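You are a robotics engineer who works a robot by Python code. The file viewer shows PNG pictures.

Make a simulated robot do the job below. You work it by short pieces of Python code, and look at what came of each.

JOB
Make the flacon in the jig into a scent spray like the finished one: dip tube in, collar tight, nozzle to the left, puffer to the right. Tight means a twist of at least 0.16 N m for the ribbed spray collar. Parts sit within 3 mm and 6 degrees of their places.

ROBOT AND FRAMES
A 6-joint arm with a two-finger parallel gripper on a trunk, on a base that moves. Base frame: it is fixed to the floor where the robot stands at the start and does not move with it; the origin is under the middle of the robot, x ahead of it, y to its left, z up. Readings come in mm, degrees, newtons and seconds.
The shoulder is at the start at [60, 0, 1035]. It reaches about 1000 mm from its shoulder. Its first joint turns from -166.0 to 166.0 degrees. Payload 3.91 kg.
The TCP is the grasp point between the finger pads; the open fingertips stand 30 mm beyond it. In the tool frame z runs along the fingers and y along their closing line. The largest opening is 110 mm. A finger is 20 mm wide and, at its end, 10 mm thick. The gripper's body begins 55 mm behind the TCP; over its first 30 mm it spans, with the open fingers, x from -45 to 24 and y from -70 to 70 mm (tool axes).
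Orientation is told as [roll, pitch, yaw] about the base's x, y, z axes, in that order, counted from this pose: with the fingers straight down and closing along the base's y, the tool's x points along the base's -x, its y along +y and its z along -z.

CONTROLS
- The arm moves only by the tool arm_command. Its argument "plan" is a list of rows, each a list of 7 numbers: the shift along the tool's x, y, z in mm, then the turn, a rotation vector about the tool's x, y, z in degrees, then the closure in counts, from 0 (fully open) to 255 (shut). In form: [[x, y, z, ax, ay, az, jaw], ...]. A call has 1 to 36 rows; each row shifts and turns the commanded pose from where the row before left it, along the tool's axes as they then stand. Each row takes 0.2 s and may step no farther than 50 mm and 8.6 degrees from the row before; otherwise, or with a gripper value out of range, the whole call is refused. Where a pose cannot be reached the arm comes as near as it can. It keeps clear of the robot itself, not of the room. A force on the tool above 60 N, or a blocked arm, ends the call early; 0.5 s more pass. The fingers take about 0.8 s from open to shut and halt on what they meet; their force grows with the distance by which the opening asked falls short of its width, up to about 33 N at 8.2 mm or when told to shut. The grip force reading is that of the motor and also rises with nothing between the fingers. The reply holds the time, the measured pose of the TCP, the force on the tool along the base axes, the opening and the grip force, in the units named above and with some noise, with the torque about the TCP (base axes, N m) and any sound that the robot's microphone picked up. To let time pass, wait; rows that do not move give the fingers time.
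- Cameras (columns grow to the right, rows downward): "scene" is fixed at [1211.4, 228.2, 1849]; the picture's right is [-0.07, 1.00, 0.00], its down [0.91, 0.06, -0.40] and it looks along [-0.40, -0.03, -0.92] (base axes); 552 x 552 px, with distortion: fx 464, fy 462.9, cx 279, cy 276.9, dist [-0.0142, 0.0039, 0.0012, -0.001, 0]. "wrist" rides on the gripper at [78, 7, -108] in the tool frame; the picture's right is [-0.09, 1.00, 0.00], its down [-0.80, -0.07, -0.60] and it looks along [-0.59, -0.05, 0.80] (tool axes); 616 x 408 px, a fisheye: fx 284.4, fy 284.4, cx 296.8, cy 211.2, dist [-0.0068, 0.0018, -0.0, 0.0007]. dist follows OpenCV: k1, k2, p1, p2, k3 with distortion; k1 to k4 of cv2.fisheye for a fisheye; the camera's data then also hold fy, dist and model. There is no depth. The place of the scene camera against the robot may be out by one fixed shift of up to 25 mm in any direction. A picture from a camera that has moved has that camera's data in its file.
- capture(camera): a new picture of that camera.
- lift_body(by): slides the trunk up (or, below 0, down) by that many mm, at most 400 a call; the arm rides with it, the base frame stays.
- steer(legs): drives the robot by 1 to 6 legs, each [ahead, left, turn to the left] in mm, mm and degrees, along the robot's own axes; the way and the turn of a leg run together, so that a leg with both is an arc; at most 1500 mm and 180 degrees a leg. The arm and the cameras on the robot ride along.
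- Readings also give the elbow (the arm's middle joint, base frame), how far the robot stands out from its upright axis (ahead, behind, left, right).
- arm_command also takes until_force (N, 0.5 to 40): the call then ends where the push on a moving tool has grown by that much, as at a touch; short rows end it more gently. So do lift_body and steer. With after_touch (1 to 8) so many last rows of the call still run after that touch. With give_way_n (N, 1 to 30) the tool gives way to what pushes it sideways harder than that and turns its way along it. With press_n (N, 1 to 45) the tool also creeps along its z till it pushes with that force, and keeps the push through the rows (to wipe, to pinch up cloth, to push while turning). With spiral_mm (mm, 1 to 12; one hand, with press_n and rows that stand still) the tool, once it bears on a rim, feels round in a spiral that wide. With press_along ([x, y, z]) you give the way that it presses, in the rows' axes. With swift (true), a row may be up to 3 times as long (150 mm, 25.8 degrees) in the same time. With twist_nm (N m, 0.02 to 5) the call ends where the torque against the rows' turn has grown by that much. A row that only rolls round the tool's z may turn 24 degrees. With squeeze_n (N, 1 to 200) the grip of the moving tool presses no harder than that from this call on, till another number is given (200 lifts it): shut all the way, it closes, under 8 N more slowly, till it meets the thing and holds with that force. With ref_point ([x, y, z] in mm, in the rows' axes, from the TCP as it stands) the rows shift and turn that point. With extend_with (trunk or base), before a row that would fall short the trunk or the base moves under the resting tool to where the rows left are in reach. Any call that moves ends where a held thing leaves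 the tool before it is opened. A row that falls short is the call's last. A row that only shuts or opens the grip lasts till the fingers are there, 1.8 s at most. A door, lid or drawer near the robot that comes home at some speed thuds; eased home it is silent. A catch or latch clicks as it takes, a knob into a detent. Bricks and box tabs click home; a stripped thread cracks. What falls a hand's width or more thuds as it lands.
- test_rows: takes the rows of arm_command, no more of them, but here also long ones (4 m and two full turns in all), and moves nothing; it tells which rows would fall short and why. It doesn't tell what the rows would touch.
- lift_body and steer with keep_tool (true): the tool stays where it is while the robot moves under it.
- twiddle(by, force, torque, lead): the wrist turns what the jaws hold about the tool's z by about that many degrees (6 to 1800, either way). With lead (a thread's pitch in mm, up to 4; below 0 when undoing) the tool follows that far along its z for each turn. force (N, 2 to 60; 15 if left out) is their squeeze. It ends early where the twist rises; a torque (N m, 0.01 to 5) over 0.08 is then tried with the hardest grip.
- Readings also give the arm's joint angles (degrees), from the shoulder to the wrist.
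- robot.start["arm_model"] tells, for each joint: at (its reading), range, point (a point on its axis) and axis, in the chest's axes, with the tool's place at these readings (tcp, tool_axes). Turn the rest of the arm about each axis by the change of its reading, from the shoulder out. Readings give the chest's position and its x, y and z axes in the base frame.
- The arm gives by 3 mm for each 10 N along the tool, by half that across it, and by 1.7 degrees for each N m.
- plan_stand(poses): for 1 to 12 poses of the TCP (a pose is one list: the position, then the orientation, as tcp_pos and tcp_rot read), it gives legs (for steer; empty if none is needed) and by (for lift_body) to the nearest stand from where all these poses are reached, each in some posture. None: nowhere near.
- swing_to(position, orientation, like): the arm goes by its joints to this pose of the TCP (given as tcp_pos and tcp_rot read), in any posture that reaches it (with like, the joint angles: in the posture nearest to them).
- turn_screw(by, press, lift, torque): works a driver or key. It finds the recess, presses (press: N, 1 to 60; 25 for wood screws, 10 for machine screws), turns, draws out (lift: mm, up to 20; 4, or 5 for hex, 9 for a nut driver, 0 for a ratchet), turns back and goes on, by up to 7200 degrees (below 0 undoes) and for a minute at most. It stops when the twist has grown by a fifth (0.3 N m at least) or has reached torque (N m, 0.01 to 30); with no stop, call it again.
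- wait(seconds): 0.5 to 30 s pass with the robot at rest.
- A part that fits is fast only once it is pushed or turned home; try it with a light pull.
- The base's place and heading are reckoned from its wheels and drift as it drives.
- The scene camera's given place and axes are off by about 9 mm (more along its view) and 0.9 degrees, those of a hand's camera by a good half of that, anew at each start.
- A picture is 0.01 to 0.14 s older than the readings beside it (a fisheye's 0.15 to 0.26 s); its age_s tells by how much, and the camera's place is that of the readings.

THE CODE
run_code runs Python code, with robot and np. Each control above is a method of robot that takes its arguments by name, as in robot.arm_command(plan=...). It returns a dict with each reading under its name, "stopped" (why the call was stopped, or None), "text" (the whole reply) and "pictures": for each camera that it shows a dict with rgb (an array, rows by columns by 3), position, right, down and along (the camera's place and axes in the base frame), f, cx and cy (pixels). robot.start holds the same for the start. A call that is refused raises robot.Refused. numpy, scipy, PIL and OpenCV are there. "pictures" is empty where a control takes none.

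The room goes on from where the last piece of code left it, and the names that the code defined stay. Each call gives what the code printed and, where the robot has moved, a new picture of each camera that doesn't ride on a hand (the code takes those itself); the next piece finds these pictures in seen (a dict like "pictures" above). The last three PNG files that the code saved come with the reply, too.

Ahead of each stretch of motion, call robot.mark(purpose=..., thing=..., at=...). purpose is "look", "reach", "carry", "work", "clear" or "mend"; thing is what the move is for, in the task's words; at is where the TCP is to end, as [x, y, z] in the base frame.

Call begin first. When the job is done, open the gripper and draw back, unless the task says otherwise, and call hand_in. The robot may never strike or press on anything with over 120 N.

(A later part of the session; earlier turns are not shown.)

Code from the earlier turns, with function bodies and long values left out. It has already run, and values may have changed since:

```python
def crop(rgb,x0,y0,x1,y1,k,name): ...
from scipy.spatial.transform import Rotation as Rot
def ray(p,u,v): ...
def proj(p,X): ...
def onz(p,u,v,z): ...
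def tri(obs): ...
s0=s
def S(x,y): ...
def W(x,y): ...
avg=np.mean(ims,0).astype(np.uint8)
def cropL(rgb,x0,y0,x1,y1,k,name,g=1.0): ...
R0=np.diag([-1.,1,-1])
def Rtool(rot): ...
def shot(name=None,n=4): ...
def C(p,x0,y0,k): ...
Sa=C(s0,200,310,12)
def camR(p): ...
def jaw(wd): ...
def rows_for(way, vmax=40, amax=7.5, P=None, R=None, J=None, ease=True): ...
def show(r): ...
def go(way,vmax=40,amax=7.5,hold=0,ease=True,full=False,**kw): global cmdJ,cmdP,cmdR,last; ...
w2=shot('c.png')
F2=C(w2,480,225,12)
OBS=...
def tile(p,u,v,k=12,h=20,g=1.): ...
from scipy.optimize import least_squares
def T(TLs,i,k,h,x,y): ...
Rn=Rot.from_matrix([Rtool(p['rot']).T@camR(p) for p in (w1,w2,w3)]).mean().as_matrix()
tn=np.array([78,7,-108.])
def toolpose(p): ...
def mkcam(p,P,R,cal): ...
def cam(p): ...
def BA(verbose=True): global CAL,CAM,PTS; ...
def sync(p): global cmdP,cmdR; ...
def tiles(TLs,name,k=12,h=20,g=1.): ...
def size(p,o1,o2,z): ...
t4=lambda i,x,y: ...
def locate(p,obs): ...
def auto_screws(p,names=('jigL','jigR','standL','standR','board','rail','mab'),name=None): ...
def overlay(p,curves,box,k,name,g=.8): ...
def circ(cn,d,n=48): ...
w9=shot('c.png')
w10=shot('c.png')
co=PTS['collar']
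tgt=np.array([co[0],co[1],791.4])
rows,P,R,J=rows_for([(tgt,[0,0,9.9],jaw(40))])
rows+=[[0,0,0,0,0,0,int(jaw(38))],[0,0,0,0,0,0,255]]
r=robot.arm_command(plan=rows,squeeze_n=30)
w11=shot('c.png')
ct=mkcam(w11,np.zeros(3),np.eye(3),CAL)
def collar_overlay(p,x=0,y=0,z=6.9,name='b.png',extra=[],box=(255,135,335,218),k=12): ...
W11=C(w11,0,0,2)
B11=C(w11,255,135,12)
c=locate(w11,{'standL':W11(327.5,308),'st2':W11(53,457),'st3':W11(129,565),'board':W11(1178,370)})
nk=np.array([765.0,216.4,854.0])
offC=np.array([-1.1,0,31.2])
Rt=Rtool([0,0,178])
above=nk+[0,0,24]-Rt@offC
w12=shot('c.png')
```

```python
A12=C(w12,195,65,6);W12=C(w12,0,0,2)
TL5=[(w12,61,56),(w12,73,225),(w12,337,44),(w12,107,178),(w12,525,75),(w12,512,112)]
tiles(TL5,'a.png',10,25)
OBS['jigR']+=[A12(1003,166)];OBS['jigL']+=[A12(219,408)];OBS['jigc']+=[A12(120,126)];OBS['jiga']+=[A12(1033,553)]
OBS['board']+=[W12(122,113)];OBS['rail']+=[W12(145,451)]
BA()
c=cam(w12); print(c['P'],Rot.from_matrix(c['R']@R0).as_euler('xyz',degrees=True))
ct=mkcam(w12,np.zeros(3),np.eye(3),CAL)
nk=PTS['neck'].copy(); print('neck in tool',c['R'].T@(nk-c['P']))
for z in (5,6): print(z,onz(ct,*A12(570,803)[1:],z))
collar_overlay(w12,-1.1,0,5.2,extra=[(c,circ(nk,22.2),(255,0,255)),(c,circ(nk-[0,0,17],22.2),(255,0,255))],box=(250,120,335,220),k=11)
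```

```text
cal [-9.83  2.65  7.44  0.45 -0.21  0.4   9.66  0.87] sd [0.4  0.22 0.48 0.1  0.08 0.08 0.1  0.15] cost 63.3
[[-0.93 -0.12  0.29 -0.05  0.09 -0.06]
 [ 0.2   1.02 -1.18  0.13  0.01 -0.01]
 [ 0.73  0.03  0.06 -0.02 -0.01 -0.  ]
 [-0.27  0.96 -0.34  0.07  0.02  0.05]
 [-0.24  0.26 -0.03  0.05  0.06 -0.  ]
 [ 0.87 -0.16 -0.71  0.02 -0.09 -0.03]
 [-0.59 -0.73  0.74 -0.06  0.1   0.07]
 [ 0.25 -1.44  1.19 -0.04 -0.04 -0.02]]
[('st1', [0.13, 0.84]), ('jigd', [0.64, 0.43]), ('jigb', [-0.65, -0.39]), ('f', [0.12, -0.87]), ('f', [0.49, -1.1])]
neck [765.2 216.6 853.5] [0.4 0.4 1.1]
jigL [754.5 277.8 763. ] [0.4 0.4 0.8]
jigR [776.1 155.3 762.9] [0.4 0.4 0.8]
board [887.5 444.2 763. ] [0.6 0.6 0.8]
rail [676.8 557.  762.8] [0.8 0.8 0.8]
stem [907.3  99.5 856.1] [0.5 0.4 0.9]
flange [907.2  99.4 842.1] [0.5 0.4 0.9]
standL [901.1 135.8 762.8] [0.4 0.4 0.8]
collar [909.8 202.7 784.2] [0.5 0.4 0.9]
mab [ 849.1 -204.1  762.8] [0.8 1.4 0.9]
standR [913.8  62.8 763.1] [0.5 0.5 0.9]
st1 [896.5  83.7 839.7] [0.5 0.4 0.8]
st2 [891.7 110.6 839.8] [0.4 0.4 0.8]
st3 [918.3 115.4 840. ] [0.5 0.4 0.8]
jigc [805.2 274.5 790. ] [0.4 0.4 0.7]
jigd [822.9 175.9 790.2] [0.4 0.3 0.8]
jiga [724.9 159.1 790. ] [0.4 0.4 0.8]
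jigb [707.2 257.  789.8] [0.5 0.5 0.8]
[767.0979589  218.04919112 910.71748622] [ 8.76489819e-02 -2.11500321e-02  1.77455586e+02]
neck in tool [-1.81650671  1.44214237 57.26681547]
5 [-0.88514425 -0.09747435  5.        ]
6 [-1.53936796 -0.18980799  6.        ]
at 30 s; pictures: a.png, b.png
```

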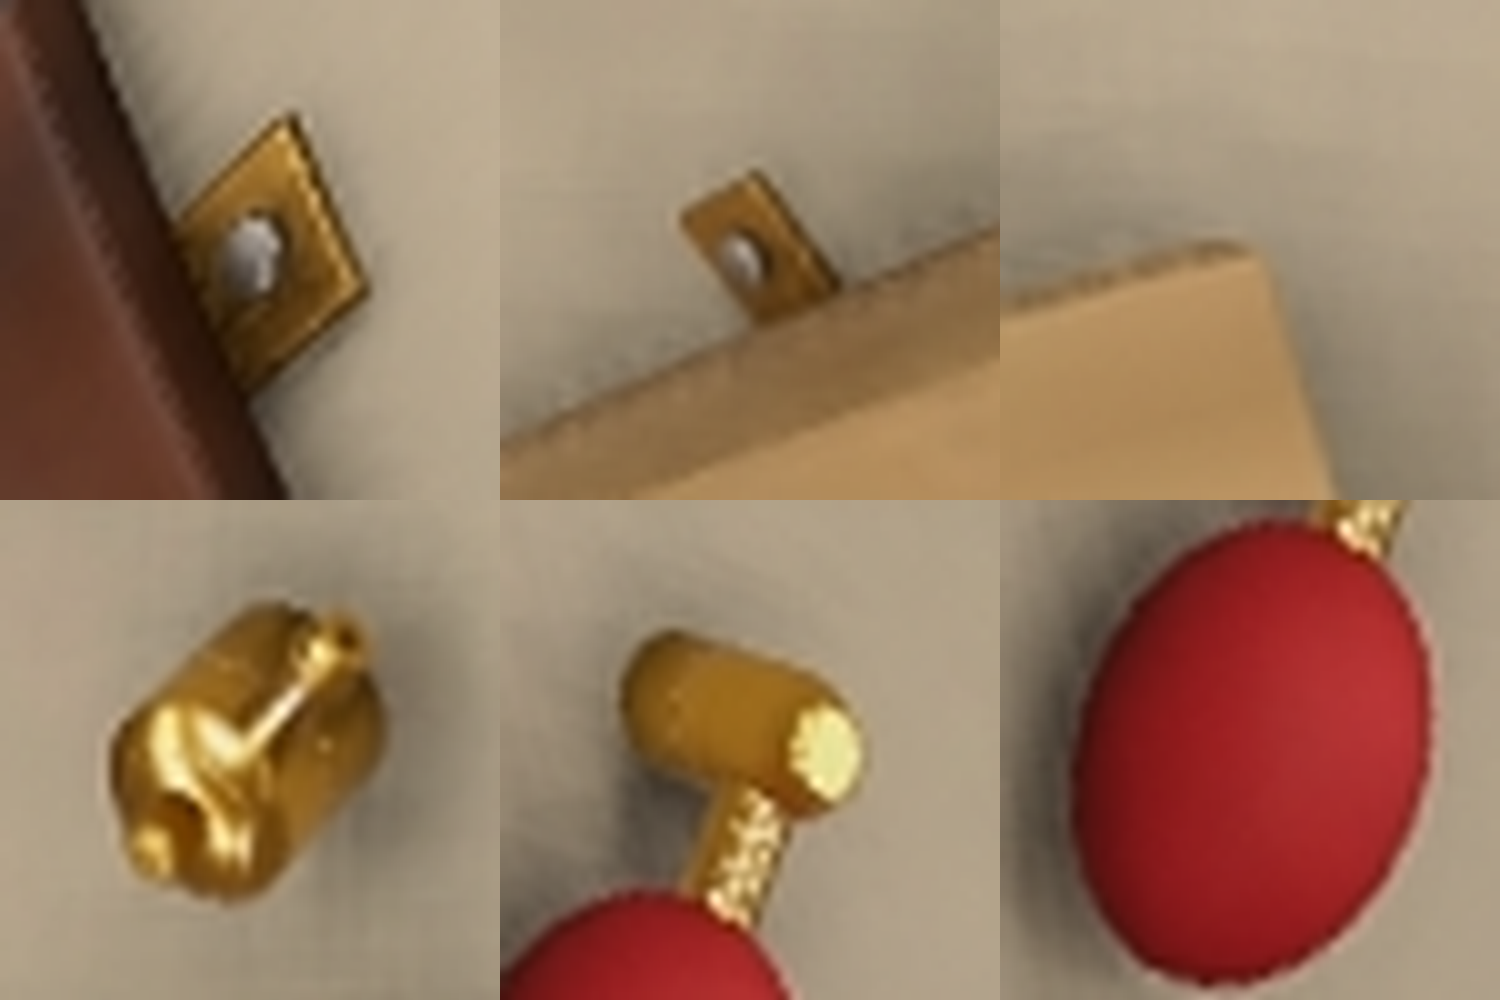

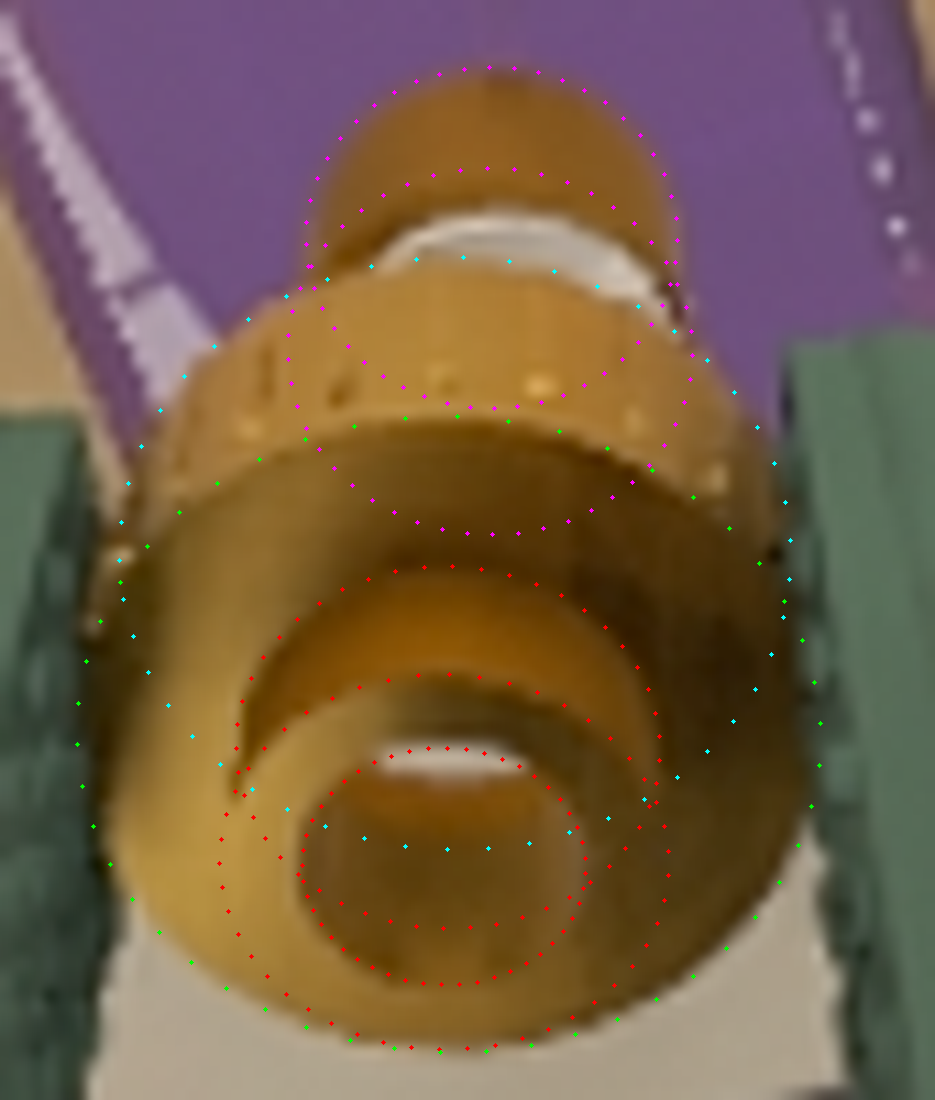

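```python
sync(w12)
offC=np.array([-1.0,-.1,31.2])
robot.mark(purpose='carry',thing='ribbed spray collar',at=[766.2,216.4,880])
r=robot.arm_command(plan=[[-.9,1.7,4,0,0,0,255],[0,0,8,0,0,0,255],[0,0,6,0,0,0,255],[0,0,3,0,0,0,255],[0,0,0,0,0,0,255]]); last=r; show(r)
w13=shot('c.png')
cropL(w13['rgb'],195,65,395,225,6,'a.png',.8)
ob=auto_screws(w13); print(ob.keys())
```

```text
{'time_s': 31.1, 'stopped': None, 'tcp_pos': [764.0, 216.2, 890.7], 'tcp_rot': [0.0, -0.1, 177.8], 'wrist_force': [0.1, -0.5, -0.4], 'moment': [0.03, -0.01, -0.02], 'grip_width': 30.6, 'grip_force': 33.5}
shot 12 [764.  216.2 890.7] [ 0.000e+00 -1.000e-01  1.778e+02] 30.6
dict_keys(['jigL', 'jigR'])
at 31 s; pictures: scene, c.png, a.png
```

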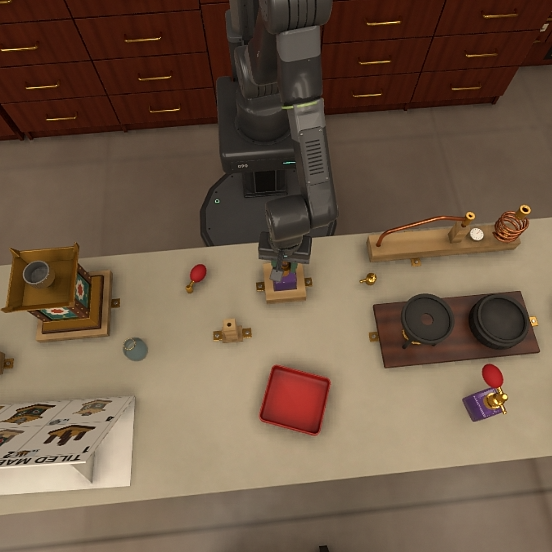

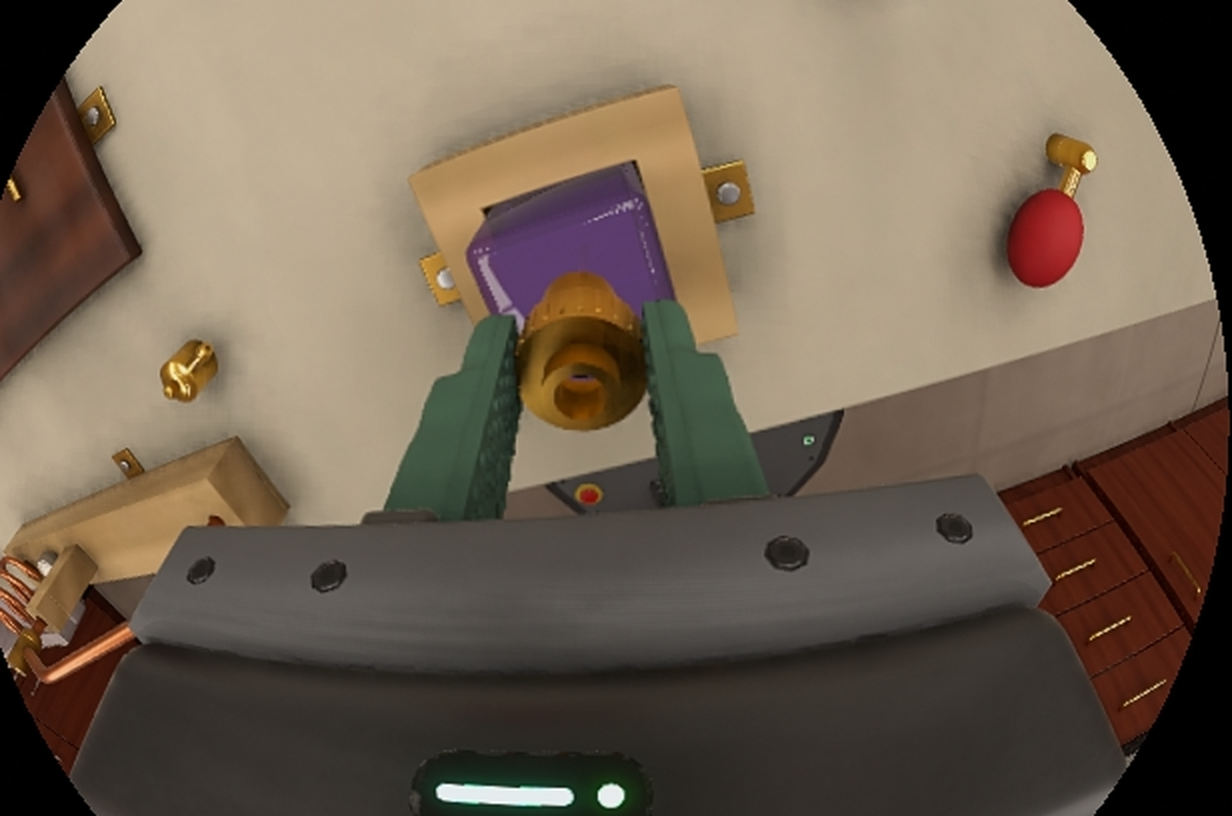

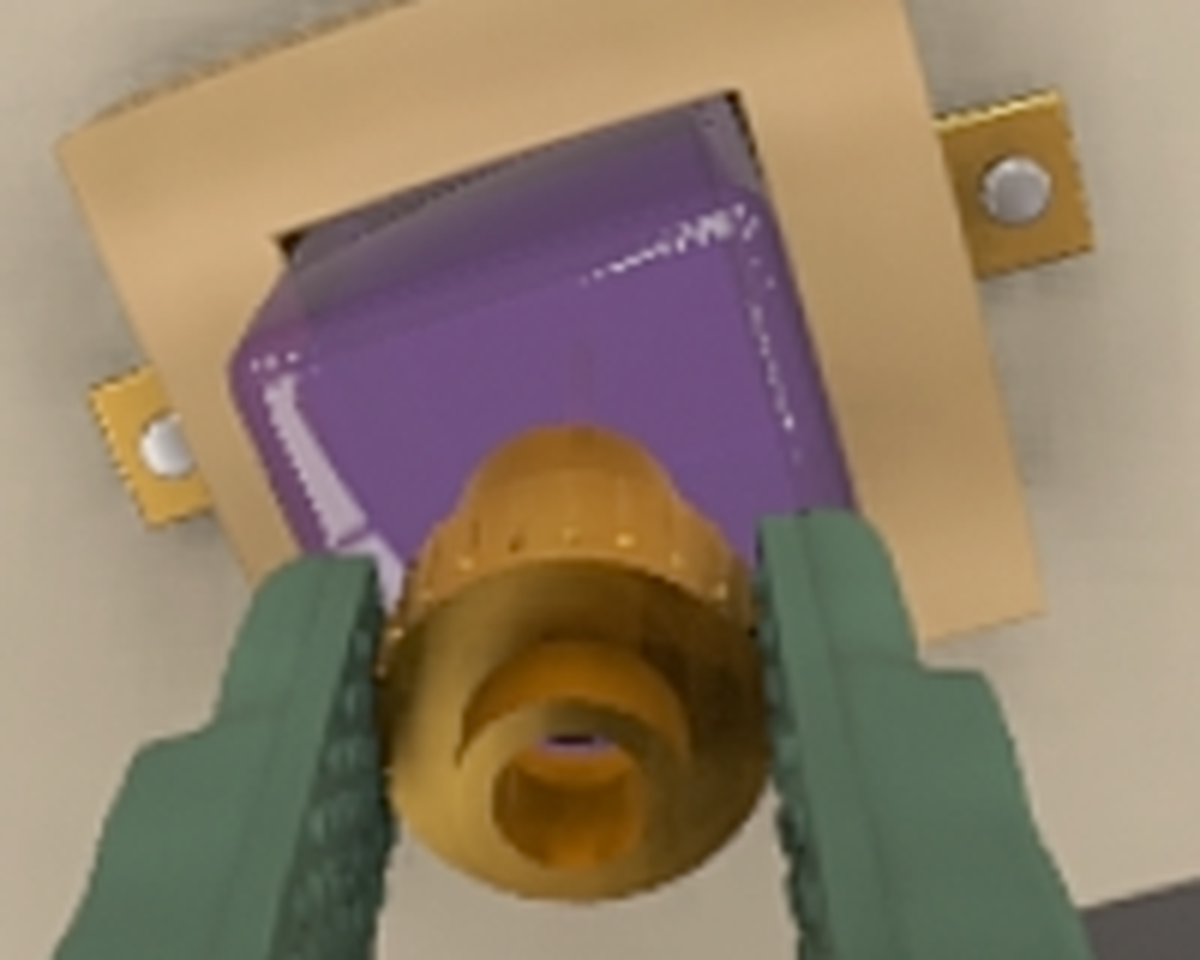

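```python
A13=C(w13,195,65,6);W13=C(w13,0,0,2)
c=locate(w13,{'jigR':A13(1016,188),'jigc':A13(54,147),'jiga':A13(1047,612),'board':W13(93.5,117),'rail':W13(124,462),'jigL':A13(170,446)})
print('neck in tool',c['R'].T@(nk-c['P']))
collar_overlay(w13,-1.0,-.1,5.2,extra=[(c,circ(nk,22.2),(255,0,255)),(c,circ(nk-[0,0,17],22.2),(255,0,255))],box=(250,120,335,220),k=11)
```

```text
d [ 1.15 -0.61 -0.62  0.03 -0.01  0.06] res [ 0.1  0.3 -0.2 -0.  -0.4 -0.3 -0.1 -0.8  0.4  1.5  0.3 -0.2]
P [765.29 215.46 890.09] [ 5.0000e-02 -5.0000e-02  1.7787e+02]
neck in tool [-0.10924471 -1.16995662 36.63352598]
at 31 s; pictures: b.png
```

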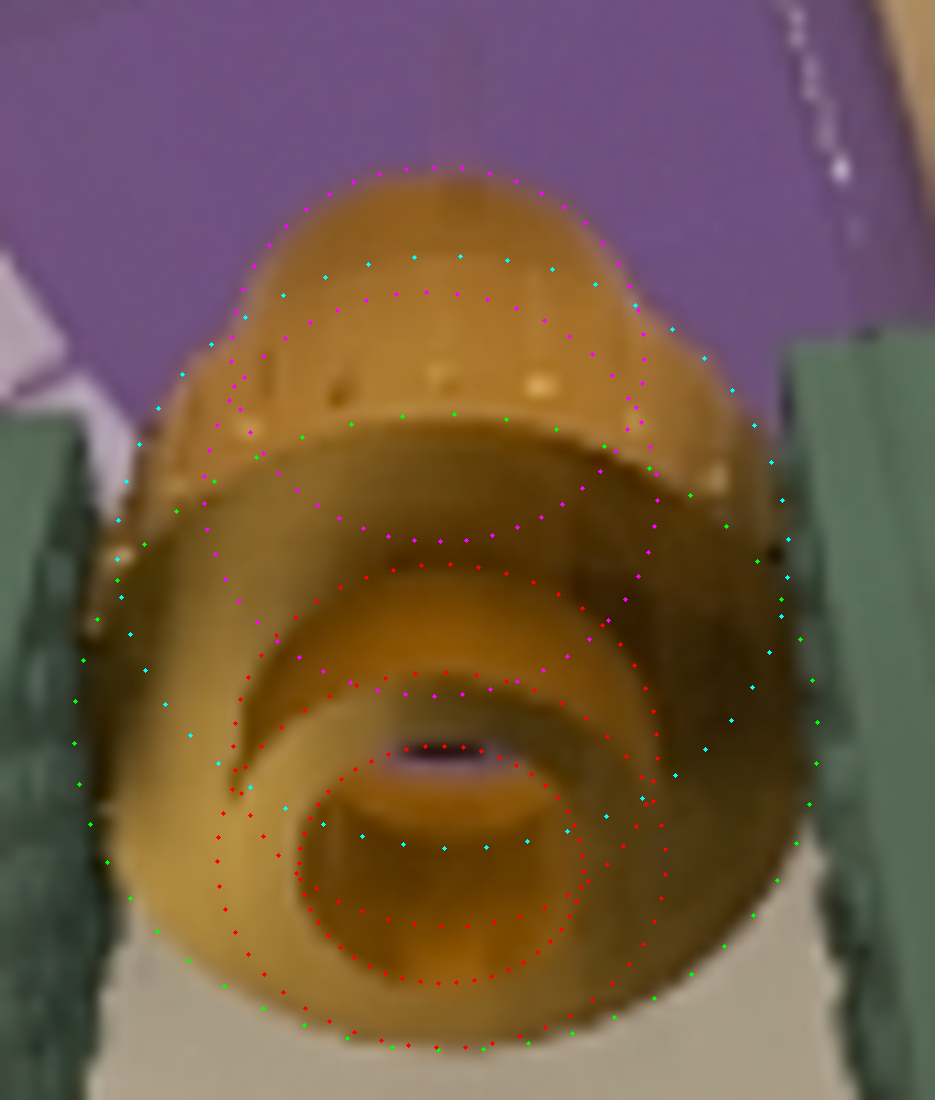

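```python
r=robot.arm_command(plan=[[.75,-.85,2,0,0,0,255]]+[[0,0,2,0,0,0,255]]*3+[[0,0,1.2,0,0,0,255]]*11,until_force=4); last=r
print(r['text'])
w14=shot('c.png')
cropL(w14['rgb'],195,65,395,225,6,'a.png',.8)
```

```text
time_s: 33.2
tcp_pos: [765.8, 216.5, 880.1]
tcp_rot: [-0.1, -0.1, 177.8]
wrist_force: [-0.3, -0.9, -1.4]
moment: [0.04, -0.01, -0.03]
grip_width: 30.6
grip_force: 33.0
joint angles: [-9.6, 41.9, 0.0, 96.6, 0.0, 41.4, -158.6]
elbow: [552.7, 211.8, 1386.6]
joints allow a turn about the tool's z of: [330.0, -10.0]
trunk travel left (down, up): [-450.0, 90.0]
robot x, y, heading: [254.9, 117.5, 9.7]
stands out: [618.0, 280.0, 280.0, 280.0]
chest position: [261.2, 117.8, 1035.0]
chest axes: [[0.9859, 0.1676, -0.0012], [-0.1676, 0.9859, -0.0002], [0.0012, 0.0004, 1.0]]
stopped in row 8: the force on the tool changed by as much as was asked; the commanded pose now lies on the row's line, as far along as the tool got
shot 13 [765.8 216.5 880.1] [-1.000e-01 -1.000e-01  1.778e+02] 30.6
at 33 s; pictures: scene, c.png, a.png
```

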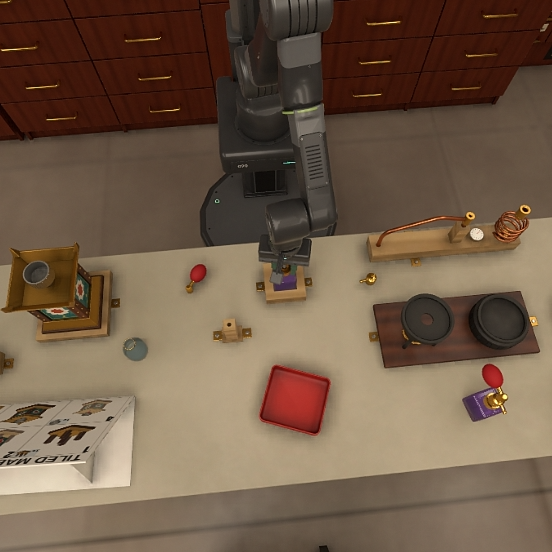

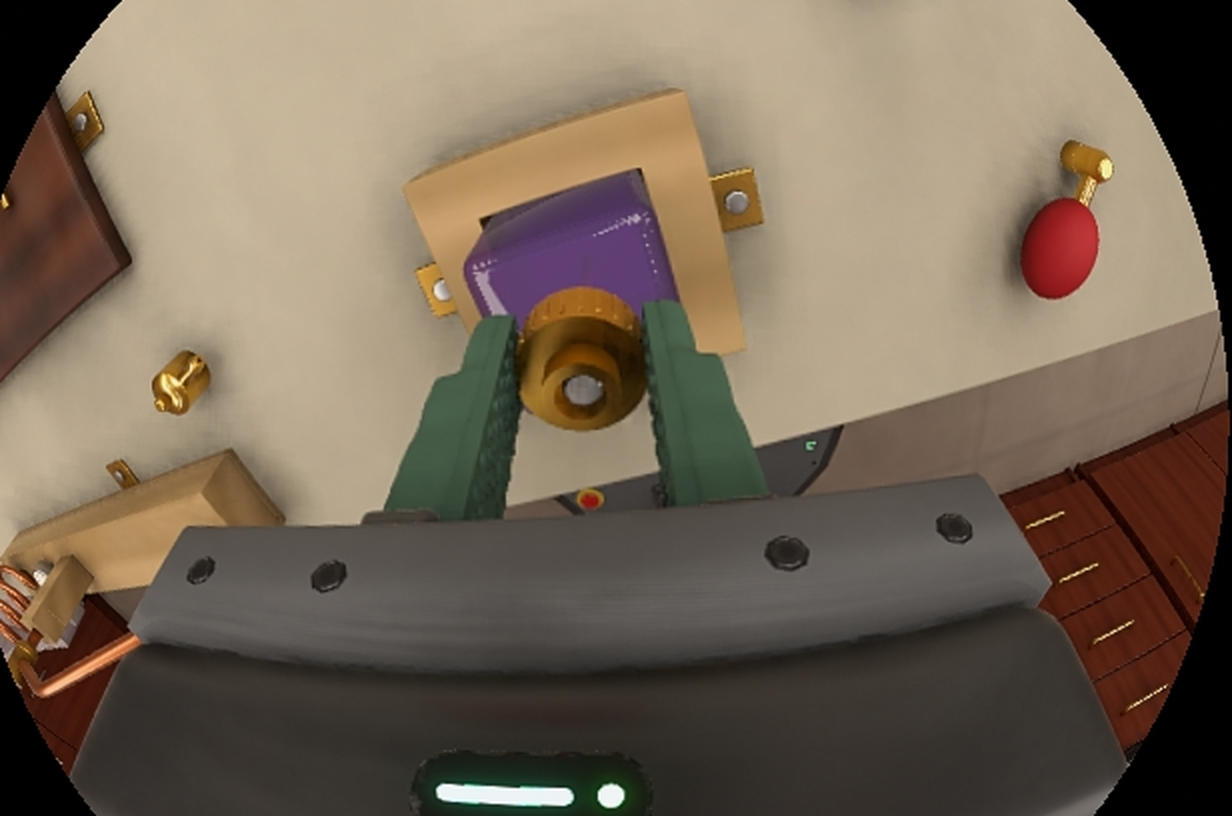

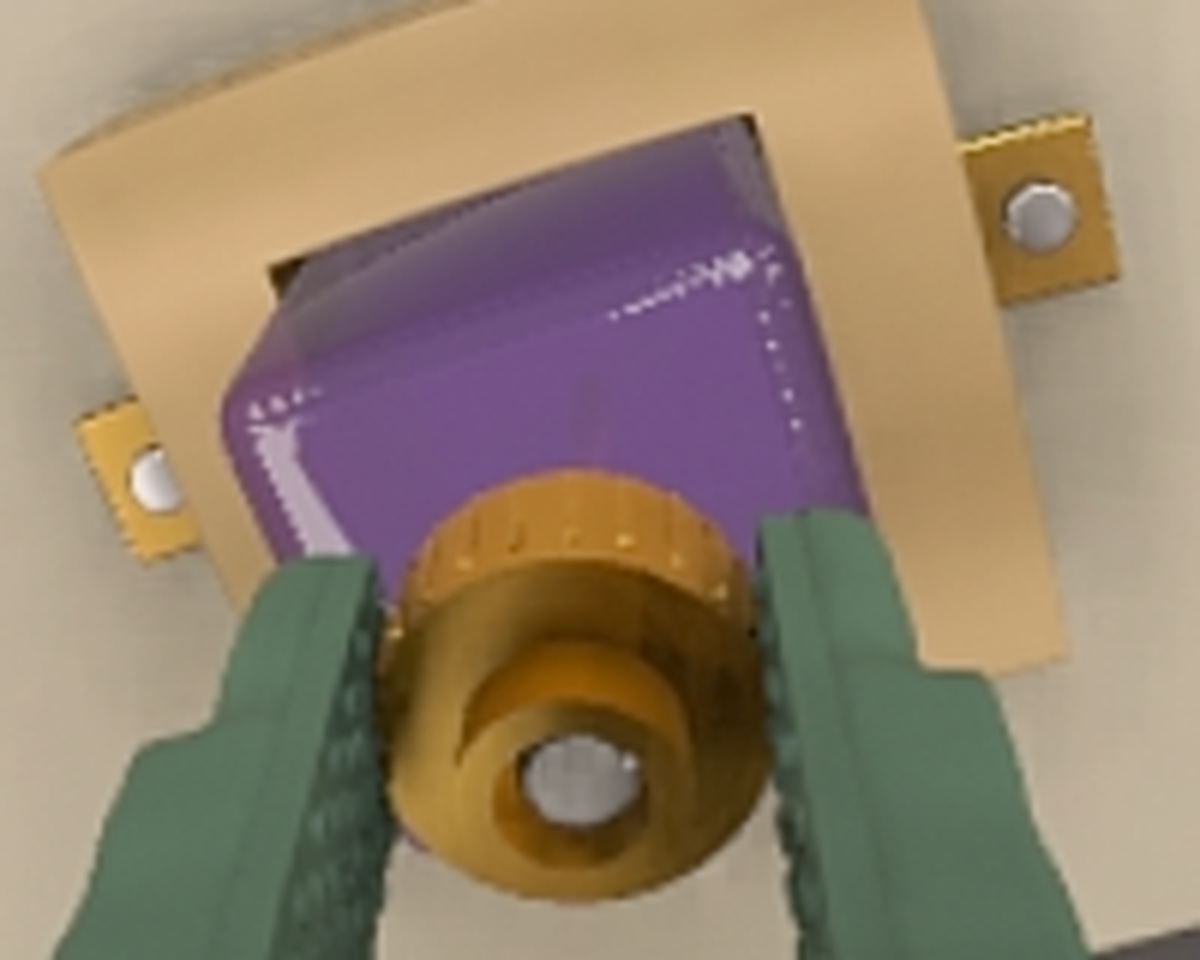

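```python
F9=C(w9,515,285,16)
def TR(obs): return tri([(cam(o[0]) if o[0]['model']=='fisheye' else o[0],o[1],o[2]) for o in obs])
# calibrate scene camera on the mapped points
SO={'jigL':S(692,209),'jigR':S(450,231),'board':S(1018,482),'standL':Sa(566,270),'standR':Sa(204,305),'stem':Sa(343,148),'collar':Sa(890,311),'neck':S(574,143),'rail':(s0,415.3,261.3),'mab':(s0,116,302.3)}
def mks(x):
    q=dict(s0); Rc=Rot.from_rotvec(np.radians(x[3:])).as_matrix()@camR(s0); q.update(position=s0['position']+x[:3],right=Rc[:,0],down=Rc[:,1],along=Rc[:,2]); return q
so=least_squares(lambda x:np.r_[np.concatenate([(proj(mks(x),PTS[k])-o[1:])/.3 for k,o in SO.items()]),x[:3]/15,x[3:]/1],np.zeros(6),loss='soft_l1')
sc=mks(so.x); print(so.x.round(2),(so.fun[:-6]*.3).round(1))
Fs=C(sc,455,355,14)
print('top',TR([Fs(697,586),F2(595,845),F9(590,822)]))
print('bulb',TR([Fs(525,292),F2(685,635),F9(728,583)]))
ft=TR([Fs(697,586),F2(595,845),F9(590,822)])[0]
cv=lambda c:[(c,circ([ft[0],ft[1],z],d,24),col) for z,d,col in [(841,32,(0,255,255)),(858,32,(0,255,0)),(880,26,(255,0,0)),(ft[2],13,(0,0,255))]]
overlay(w9,cv(cam(w9)),(515,285,580,345),16,'a.png')
overlay(w2,cv(cam(w2)),(480,225,560,310),12,'b.png')
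overlay(dict(rgb=avg),cv(sc),(455,355,525,425),14,'c.png')
```

```text
[ 8.66 12.48 13.56 -0.06 -0.4   0.37] [-0.1 -0.1  0.1 -0.1 -0.2 -0.1  0.3  0.   0.2 -0.1 -0.  -0.1  0.1 -0.4
 -0.2  0.8  0.4  0.3 -0.8  0.2]
top (array([1037.4,  685. ,  901. ]), [0.9, 1.5, 0.9])
bulb (array([994.4, 667.1, 897.6]), [0.5, 0.5, 0.3])
at 33 s; pictures: a.png, b.png, c.png
```

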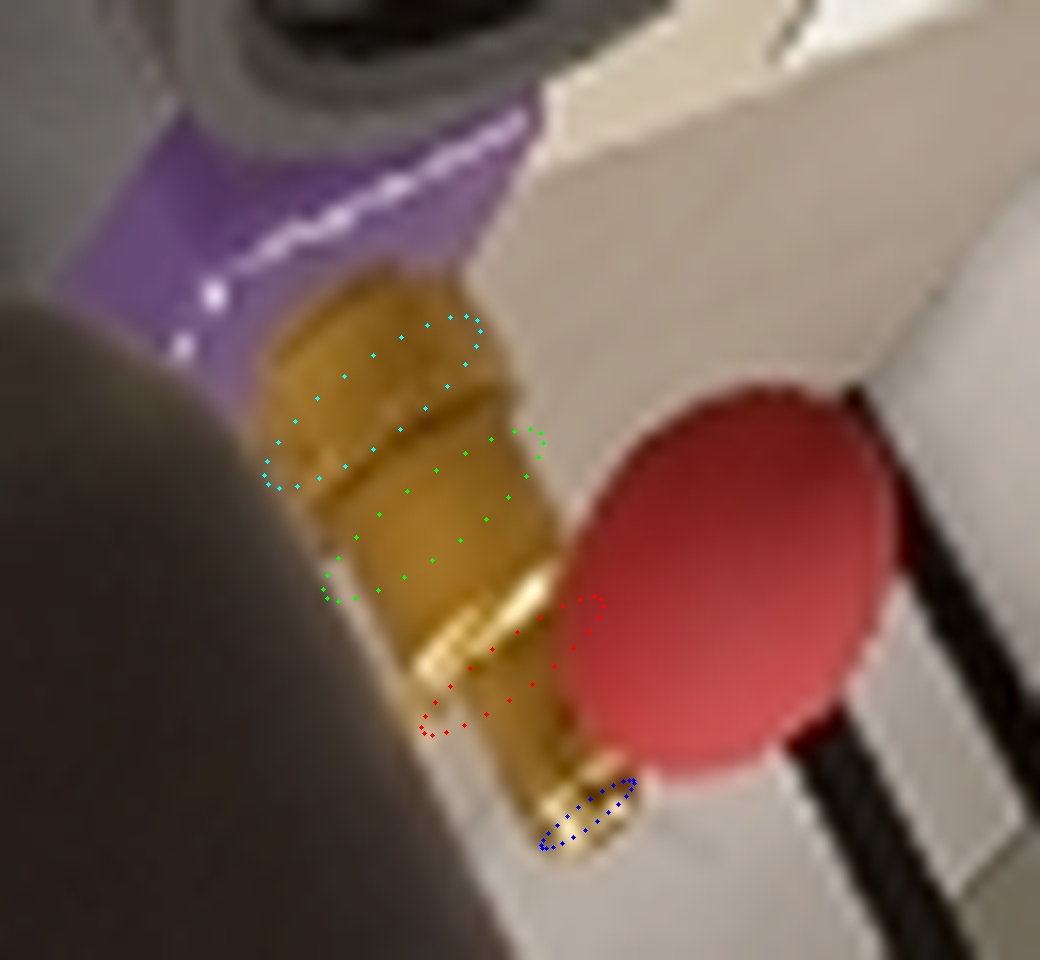

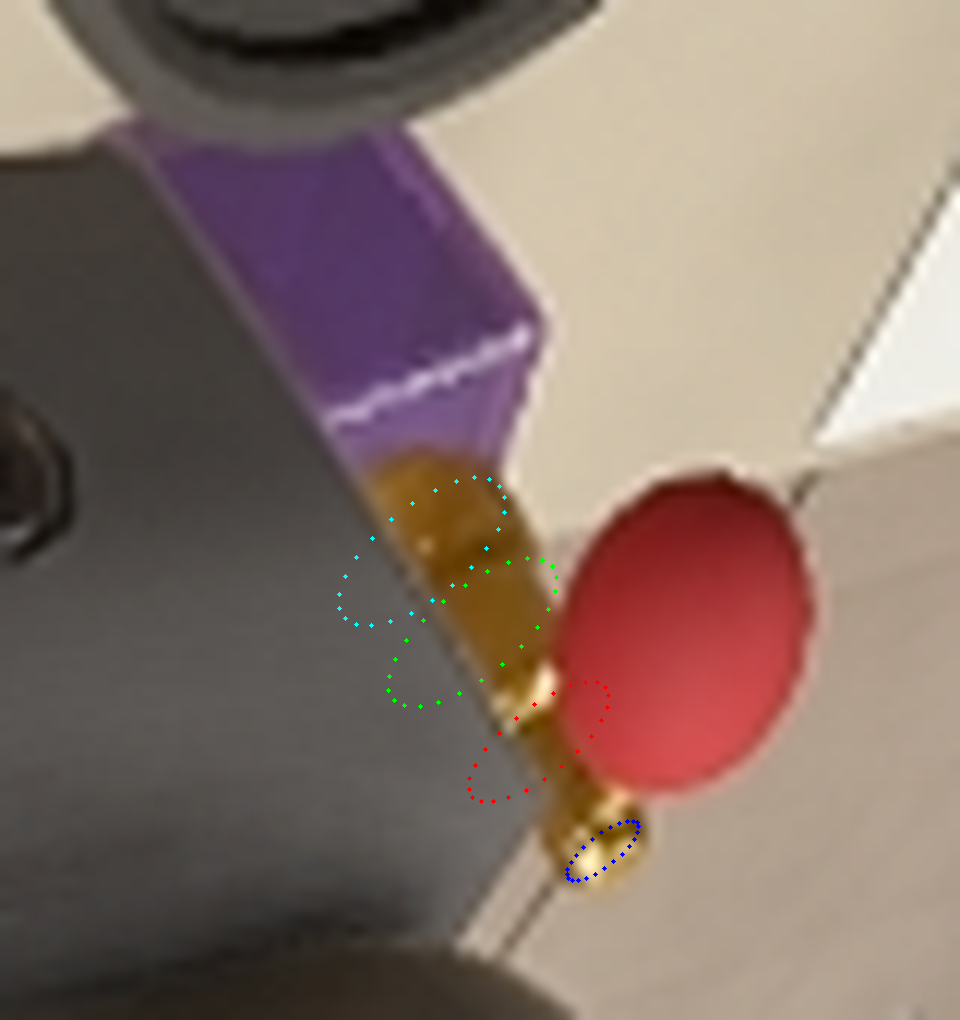

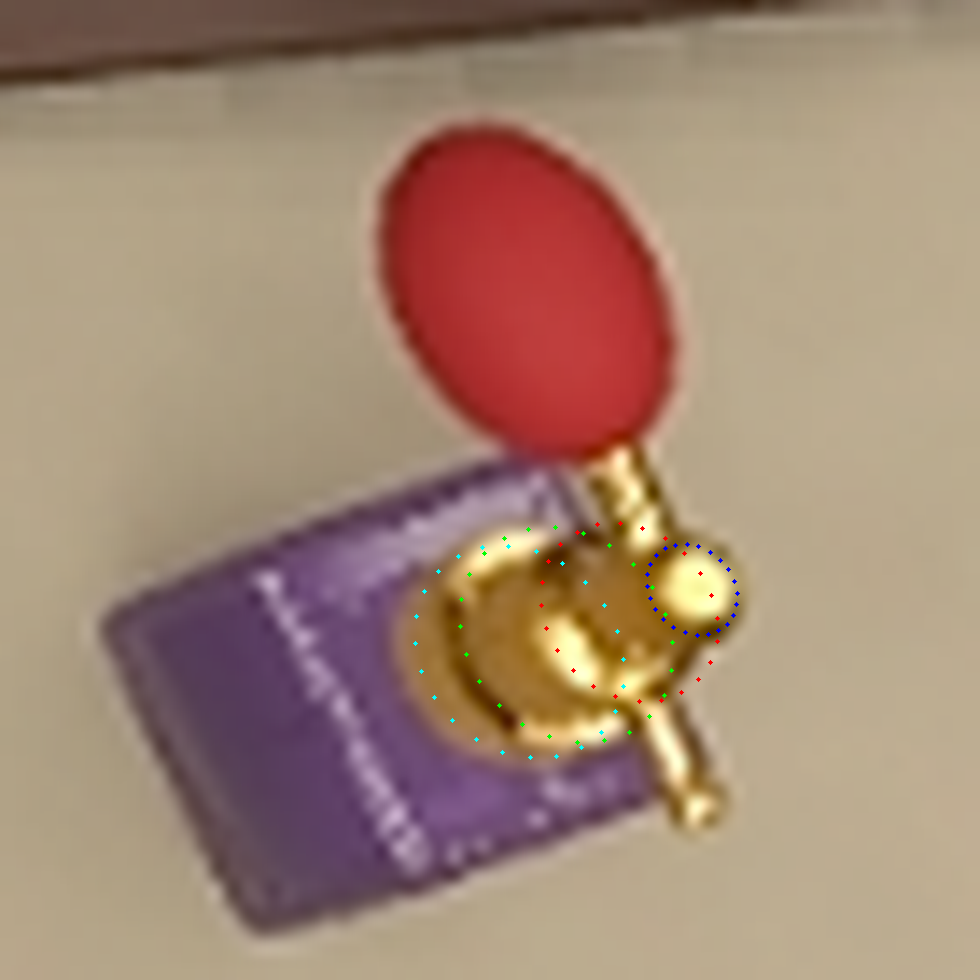

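```python
robot.mark(purpose='work',thing='ribbed spray collar',at=[764.5,216.5,876])
rows=[[0,0,0,0,0,a,255] for a in [4,8]+[12]*25+[8,4]]
print(sum(r_[5] for r_ in rows))
try:
    r=robot.arm_command(plan=rows,press_n=5,twist_nm=0.1,ref_point=[-1.0,0,0],squeeze_n=16)
except robot.Refused as e:
    print('refused',e); r=None
if r:
    last=r; print(r['text'])
    w15=shot('c.png')
    cropL(w15['rgb'],195,65,395,225,6,'a.png',.8)
```

```text
324
time_s: 39.5
tcp_pos: [766.5, 217.2, 879.9]
tcp_rot: [-0.1, 0.2, -146.3]
wrist_force: [-0.3, 1.2, 6.5]
moment: [0.02, 0.01, 0.0]
grip_width: 31.2
grip_force: 17.1
joint angles: [-9.5, 42.1, 0.0, 96.6, 0.3, 41.1, 165.3]
elbow: [553.5, 210.8, 1388.5]
joints allow a turn about the tool's z of: [0.0, -330.0]
trunk travel left (down, up): [-450.0, 90.0]
robot x, y, heading: [254.9, 117.5, 9.7]
stands out: [616.0, 280.0, 280.0, 280.0]
chest position: [260.7, 117.9, 1035.2]
chest axes: [[0.9859, 0.1676, -0.0008], [-0.1676, 0.9859, -0.0003], [0.0007, 0.0005, 1.0]]
shot 14 [766.5 217.2 879.9] [-1.000e-01  2.000e-01 -1.463e+02] 31.2
at 39 s; pictures: scene, c.png, a.png
```

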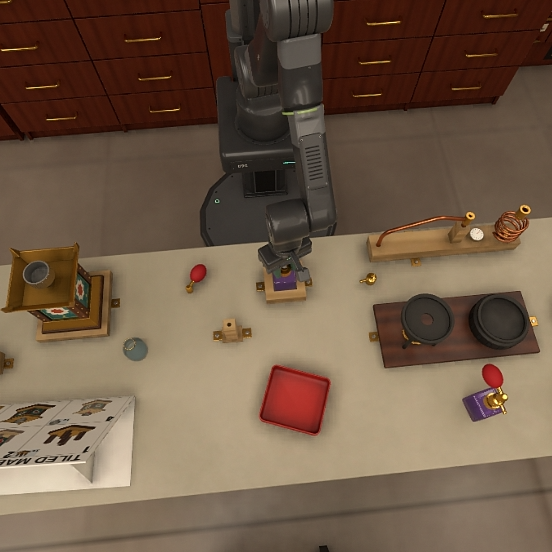

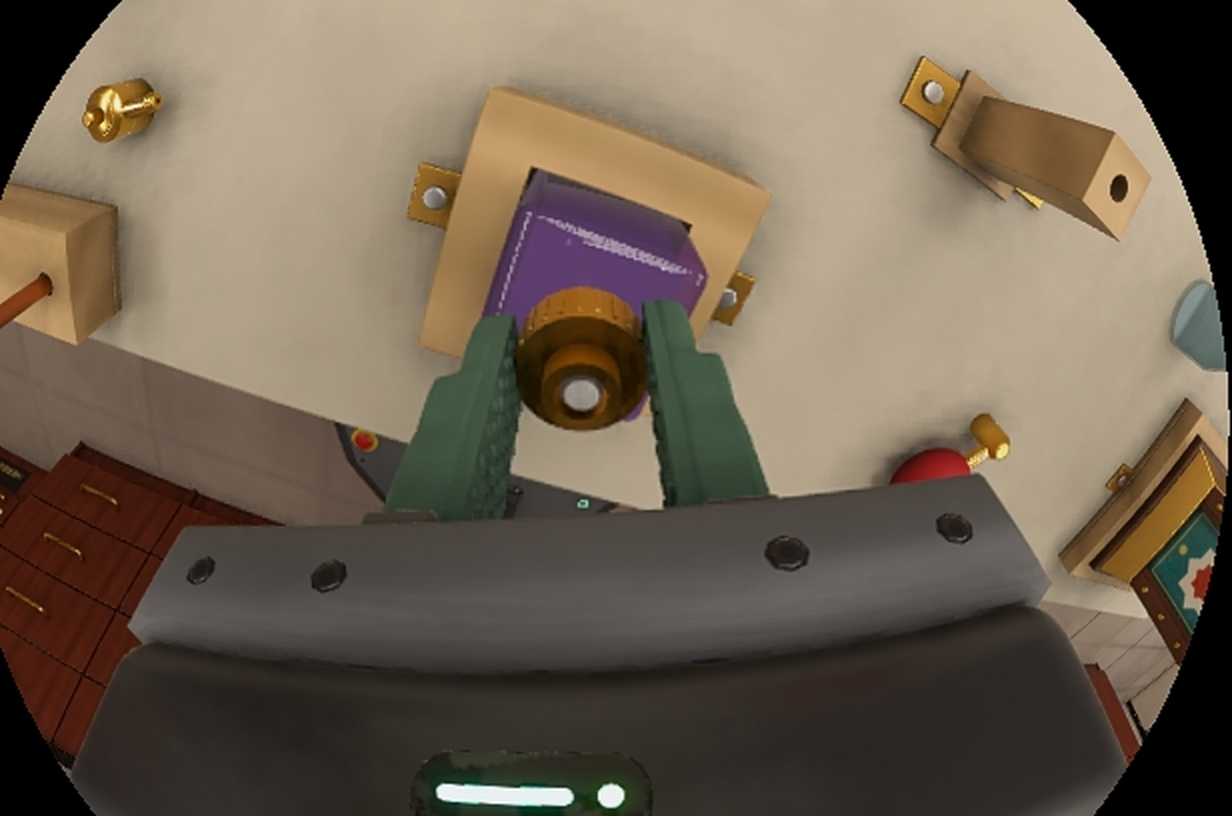

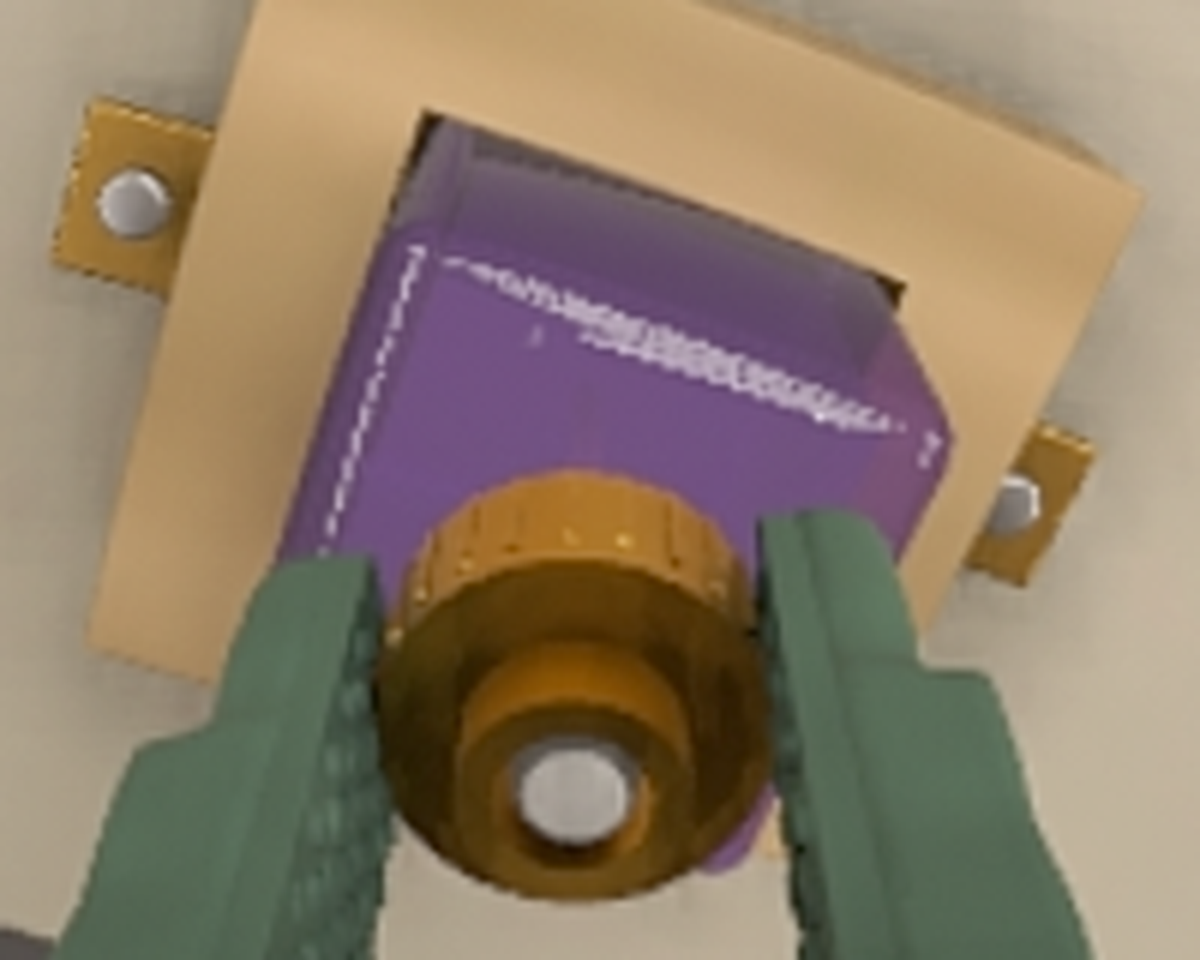

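```python
A14=C(w14,195,65,6);W14=C(w14,0,0,2);A15=C(w15,195,65,6);W15=C(w15,0,0,2)
c14=locate(w14,{'jigR':A14(1040,217),'jigc':A14(37,177),'jiga':A14(1070,657),'board':W14(82,122),'jigd':W14(684,92)})
c15=locate(w15,{'jigL':A15(134,203),'jigd':A15(1143,197),'jigb':A15(86,645),'standL':W15(933,91),'st2':W15(1119,240),'st3':W15(1115,131),'st1':W15(1151,178)} if False else {'jigL':A15(134,203),'jigd':A15(1143,197),'jigb':A15(86,645),'standL':W15(933,91),'st2':W15(1119,240),'st3':W15(1115,131)})
for k in ('st1','st2','st3','jigc'): print(k,proj(c15,PTS[k])*2+.5)
for c in (c14,c15): print('neck in tool',c['R'].T@(nk-c['P']))
print(w14['position'],w15['position'])
```

```text
d [ 1.24 -0.61  0.13  0.01 -0.07 -0.03] res [ 0.1  0.  -0.2 -0.1 -0.3 -0.2 -0.   0.1  0.5 -0. ]
P [766.74 216.06 879.83] [-6.0000e-02 -2.0000e-02  1.7779e+02]
d [ 0.61 -0.57 -1.91  0.04  0.28  2.05] res [ -0.    0.3   0.7  -0.2  -0.    0.4   0.2   0.2 -18.4 -20.4   0.2   0.2]
P [766.94 216.44 877.4 ] [-3.3000e-01 -3.0000e-02 -1.4428e+02]
st1 [1119.36690479  239.5283335 ]
st2 [1082.13193327  199.1399268 ]
st3 [1115.37350327  131.35032153]
jigc [487.26433345  89.34754409]
neck in tool [-1.56076427 -0.45863469 26.37267092]
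neck in tool [-1.30531611 -1.01819841 23.95135516]
[843.  206.9 987.2] [834.9 253.8 986.9]
at 39 s; pictures: none, as the robot has not moved
```

```python
c15=locate(w15,{'jigL':A15(134,203),'jigd':A15(1143,197),'jigb':A15(86,645),'standL':W15(933,91),'st1':W15(1119,240),'st3':W15(1115,131)})
print('neck in tool',c15['R'].T@(nk-c15['P']))
w15b=shot('c.png')
print(np.abs(w15b['rgb'].astype(int)-w15['rgb']).mean(), w15b['position'],w15b['right'],w15['right'])
for p in (w14,w15,w15b):
    Rc=camR(p)@Rn.T; print(p['position']-Rc@tn,Rot.from_matrix(Rc@R0).as_euler('xyz',degrees=True))
```

```text
d [ 0.64 -0.63 -1.64  0.06  0.27  2.03] res [ 0.   0.3  0.5 -0.2 -0.   0.2 -0.1  0.1 -0.1 -0.4 -0.2  0. ]
P [766.98 216.37 877.67] [-3.3000e-01 -1.0000e-02 -1.4429e+02]
neck in tool [-1.30774813 -1.08819626 24.21994333]
shot 15 [766.5 217.2 879.9] [-1.000e-01  2.000e-01 -1.463e+02] 31.2
4.299495745267804 [834.9 253.8 986.9] [ 0.4785 -0.878  -0.0028] [ 0.4785 -0.878  -0.0028]
[765.19659704 216.8307478  879.28794907] [ 2.23718007e-03 -6.47540424e-02  1.77843312e+02]
[766.16592502 216.80806372 878.71393996] [  -0.15441752    0.15109456 -146.3516692 ]
[766.16592502 216.80806372 878.71393996] [  -0.15441752    0.15109456 -146.3516692 ]
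at 39 s; pictures: c.png
```

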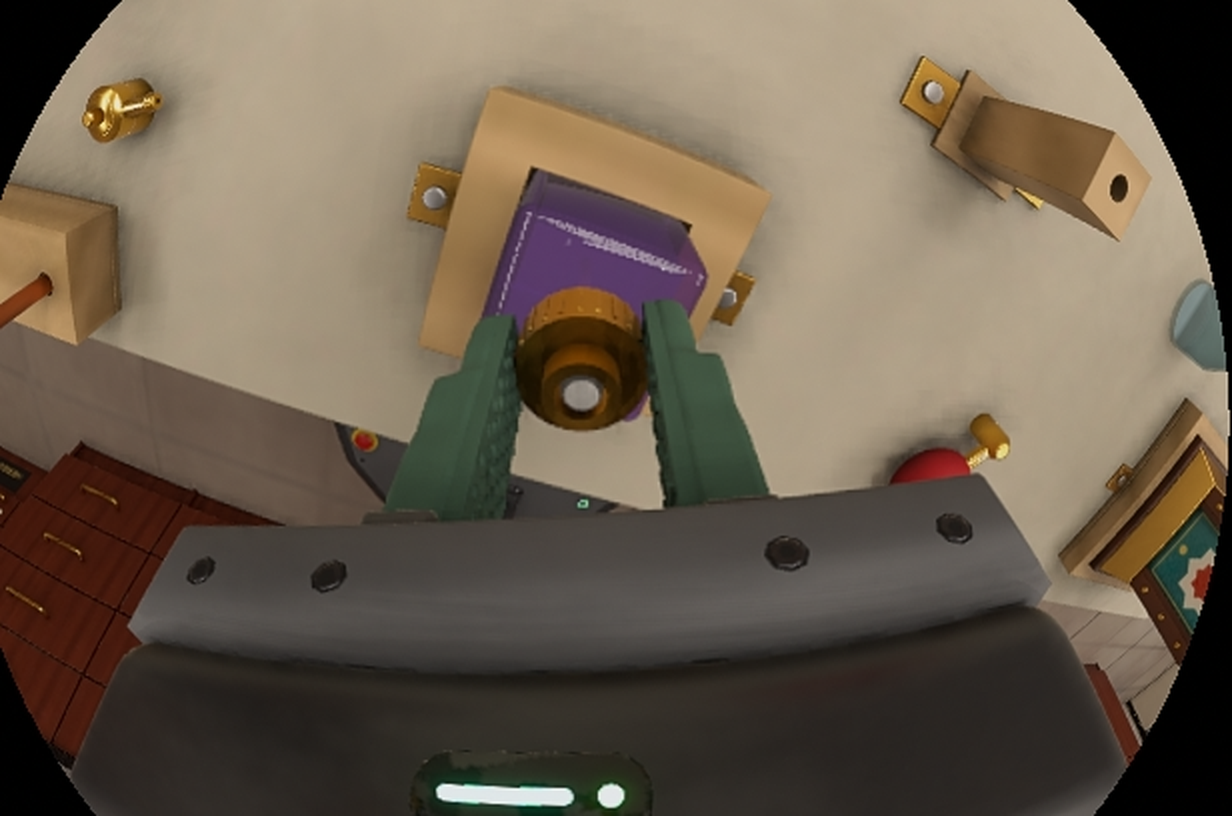

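```python
robot.mark(purpose='work',thing='ribbed spray collar',at=[765.3,216.6,877])
jo=int(jaw(42))
rows=[[0,0,-1.5,0,0,0,255],[0,0,0,0,0,0,jo],[-1.1,-.4,0,0,0,-6,jo]]+[[0,0,0,0,0,-a,jo] for a in [16]+[24]*12+[14,6]]+[[0,0,0,0,0,0,jo]]
print(sum(r_[5] for r_ in rows))
r=robot.arm_command(plan=rows); last=r; print(r['text'])
w16=shot('c.png')
cropL(w16['rgb'],195,65,395,225,6,'a.png',.8)
```

```text
-330
time_s: 43.8
tcp_pos: [764.7, 216.8, 877.5]
tcp_rot: [0.1, -0.1, -176.3]
wrist_force: [0.1, 1.0, 0.5]
moment: [-0.01, -0.01, 0.02]
grip_width: 41.7
grip_force: 0.0
joint angles: [-9.7, 42.1, 0.0, 96.8, 0.0, 41.1, -164.4]
elbow: [555.3, 210.9, 1391.1]
joints allow a turn about the tool's z of: [330.0, 0.0]
trunk travel left (down, up): [-450.0, 90.0]
robot x, y, heading: [254.9, 117.5, 9.7]
stands out: [618.0, 280.0, 280.0, 280.0]
chest position: [261.2, 117.8, 1035.1]
chest axes: [[0.9859, 0.1676, -0.0012], [-0.1676, 0.9859, -0.0002], [0.0011, 0.0004, 1.0]]
shot 16 [764.7 216.8 877.5] [ 1.000e-01 -1.000e-01 -1.763e+02] 41.7
at 44 s; pictures: scene, c.png, a.png
```

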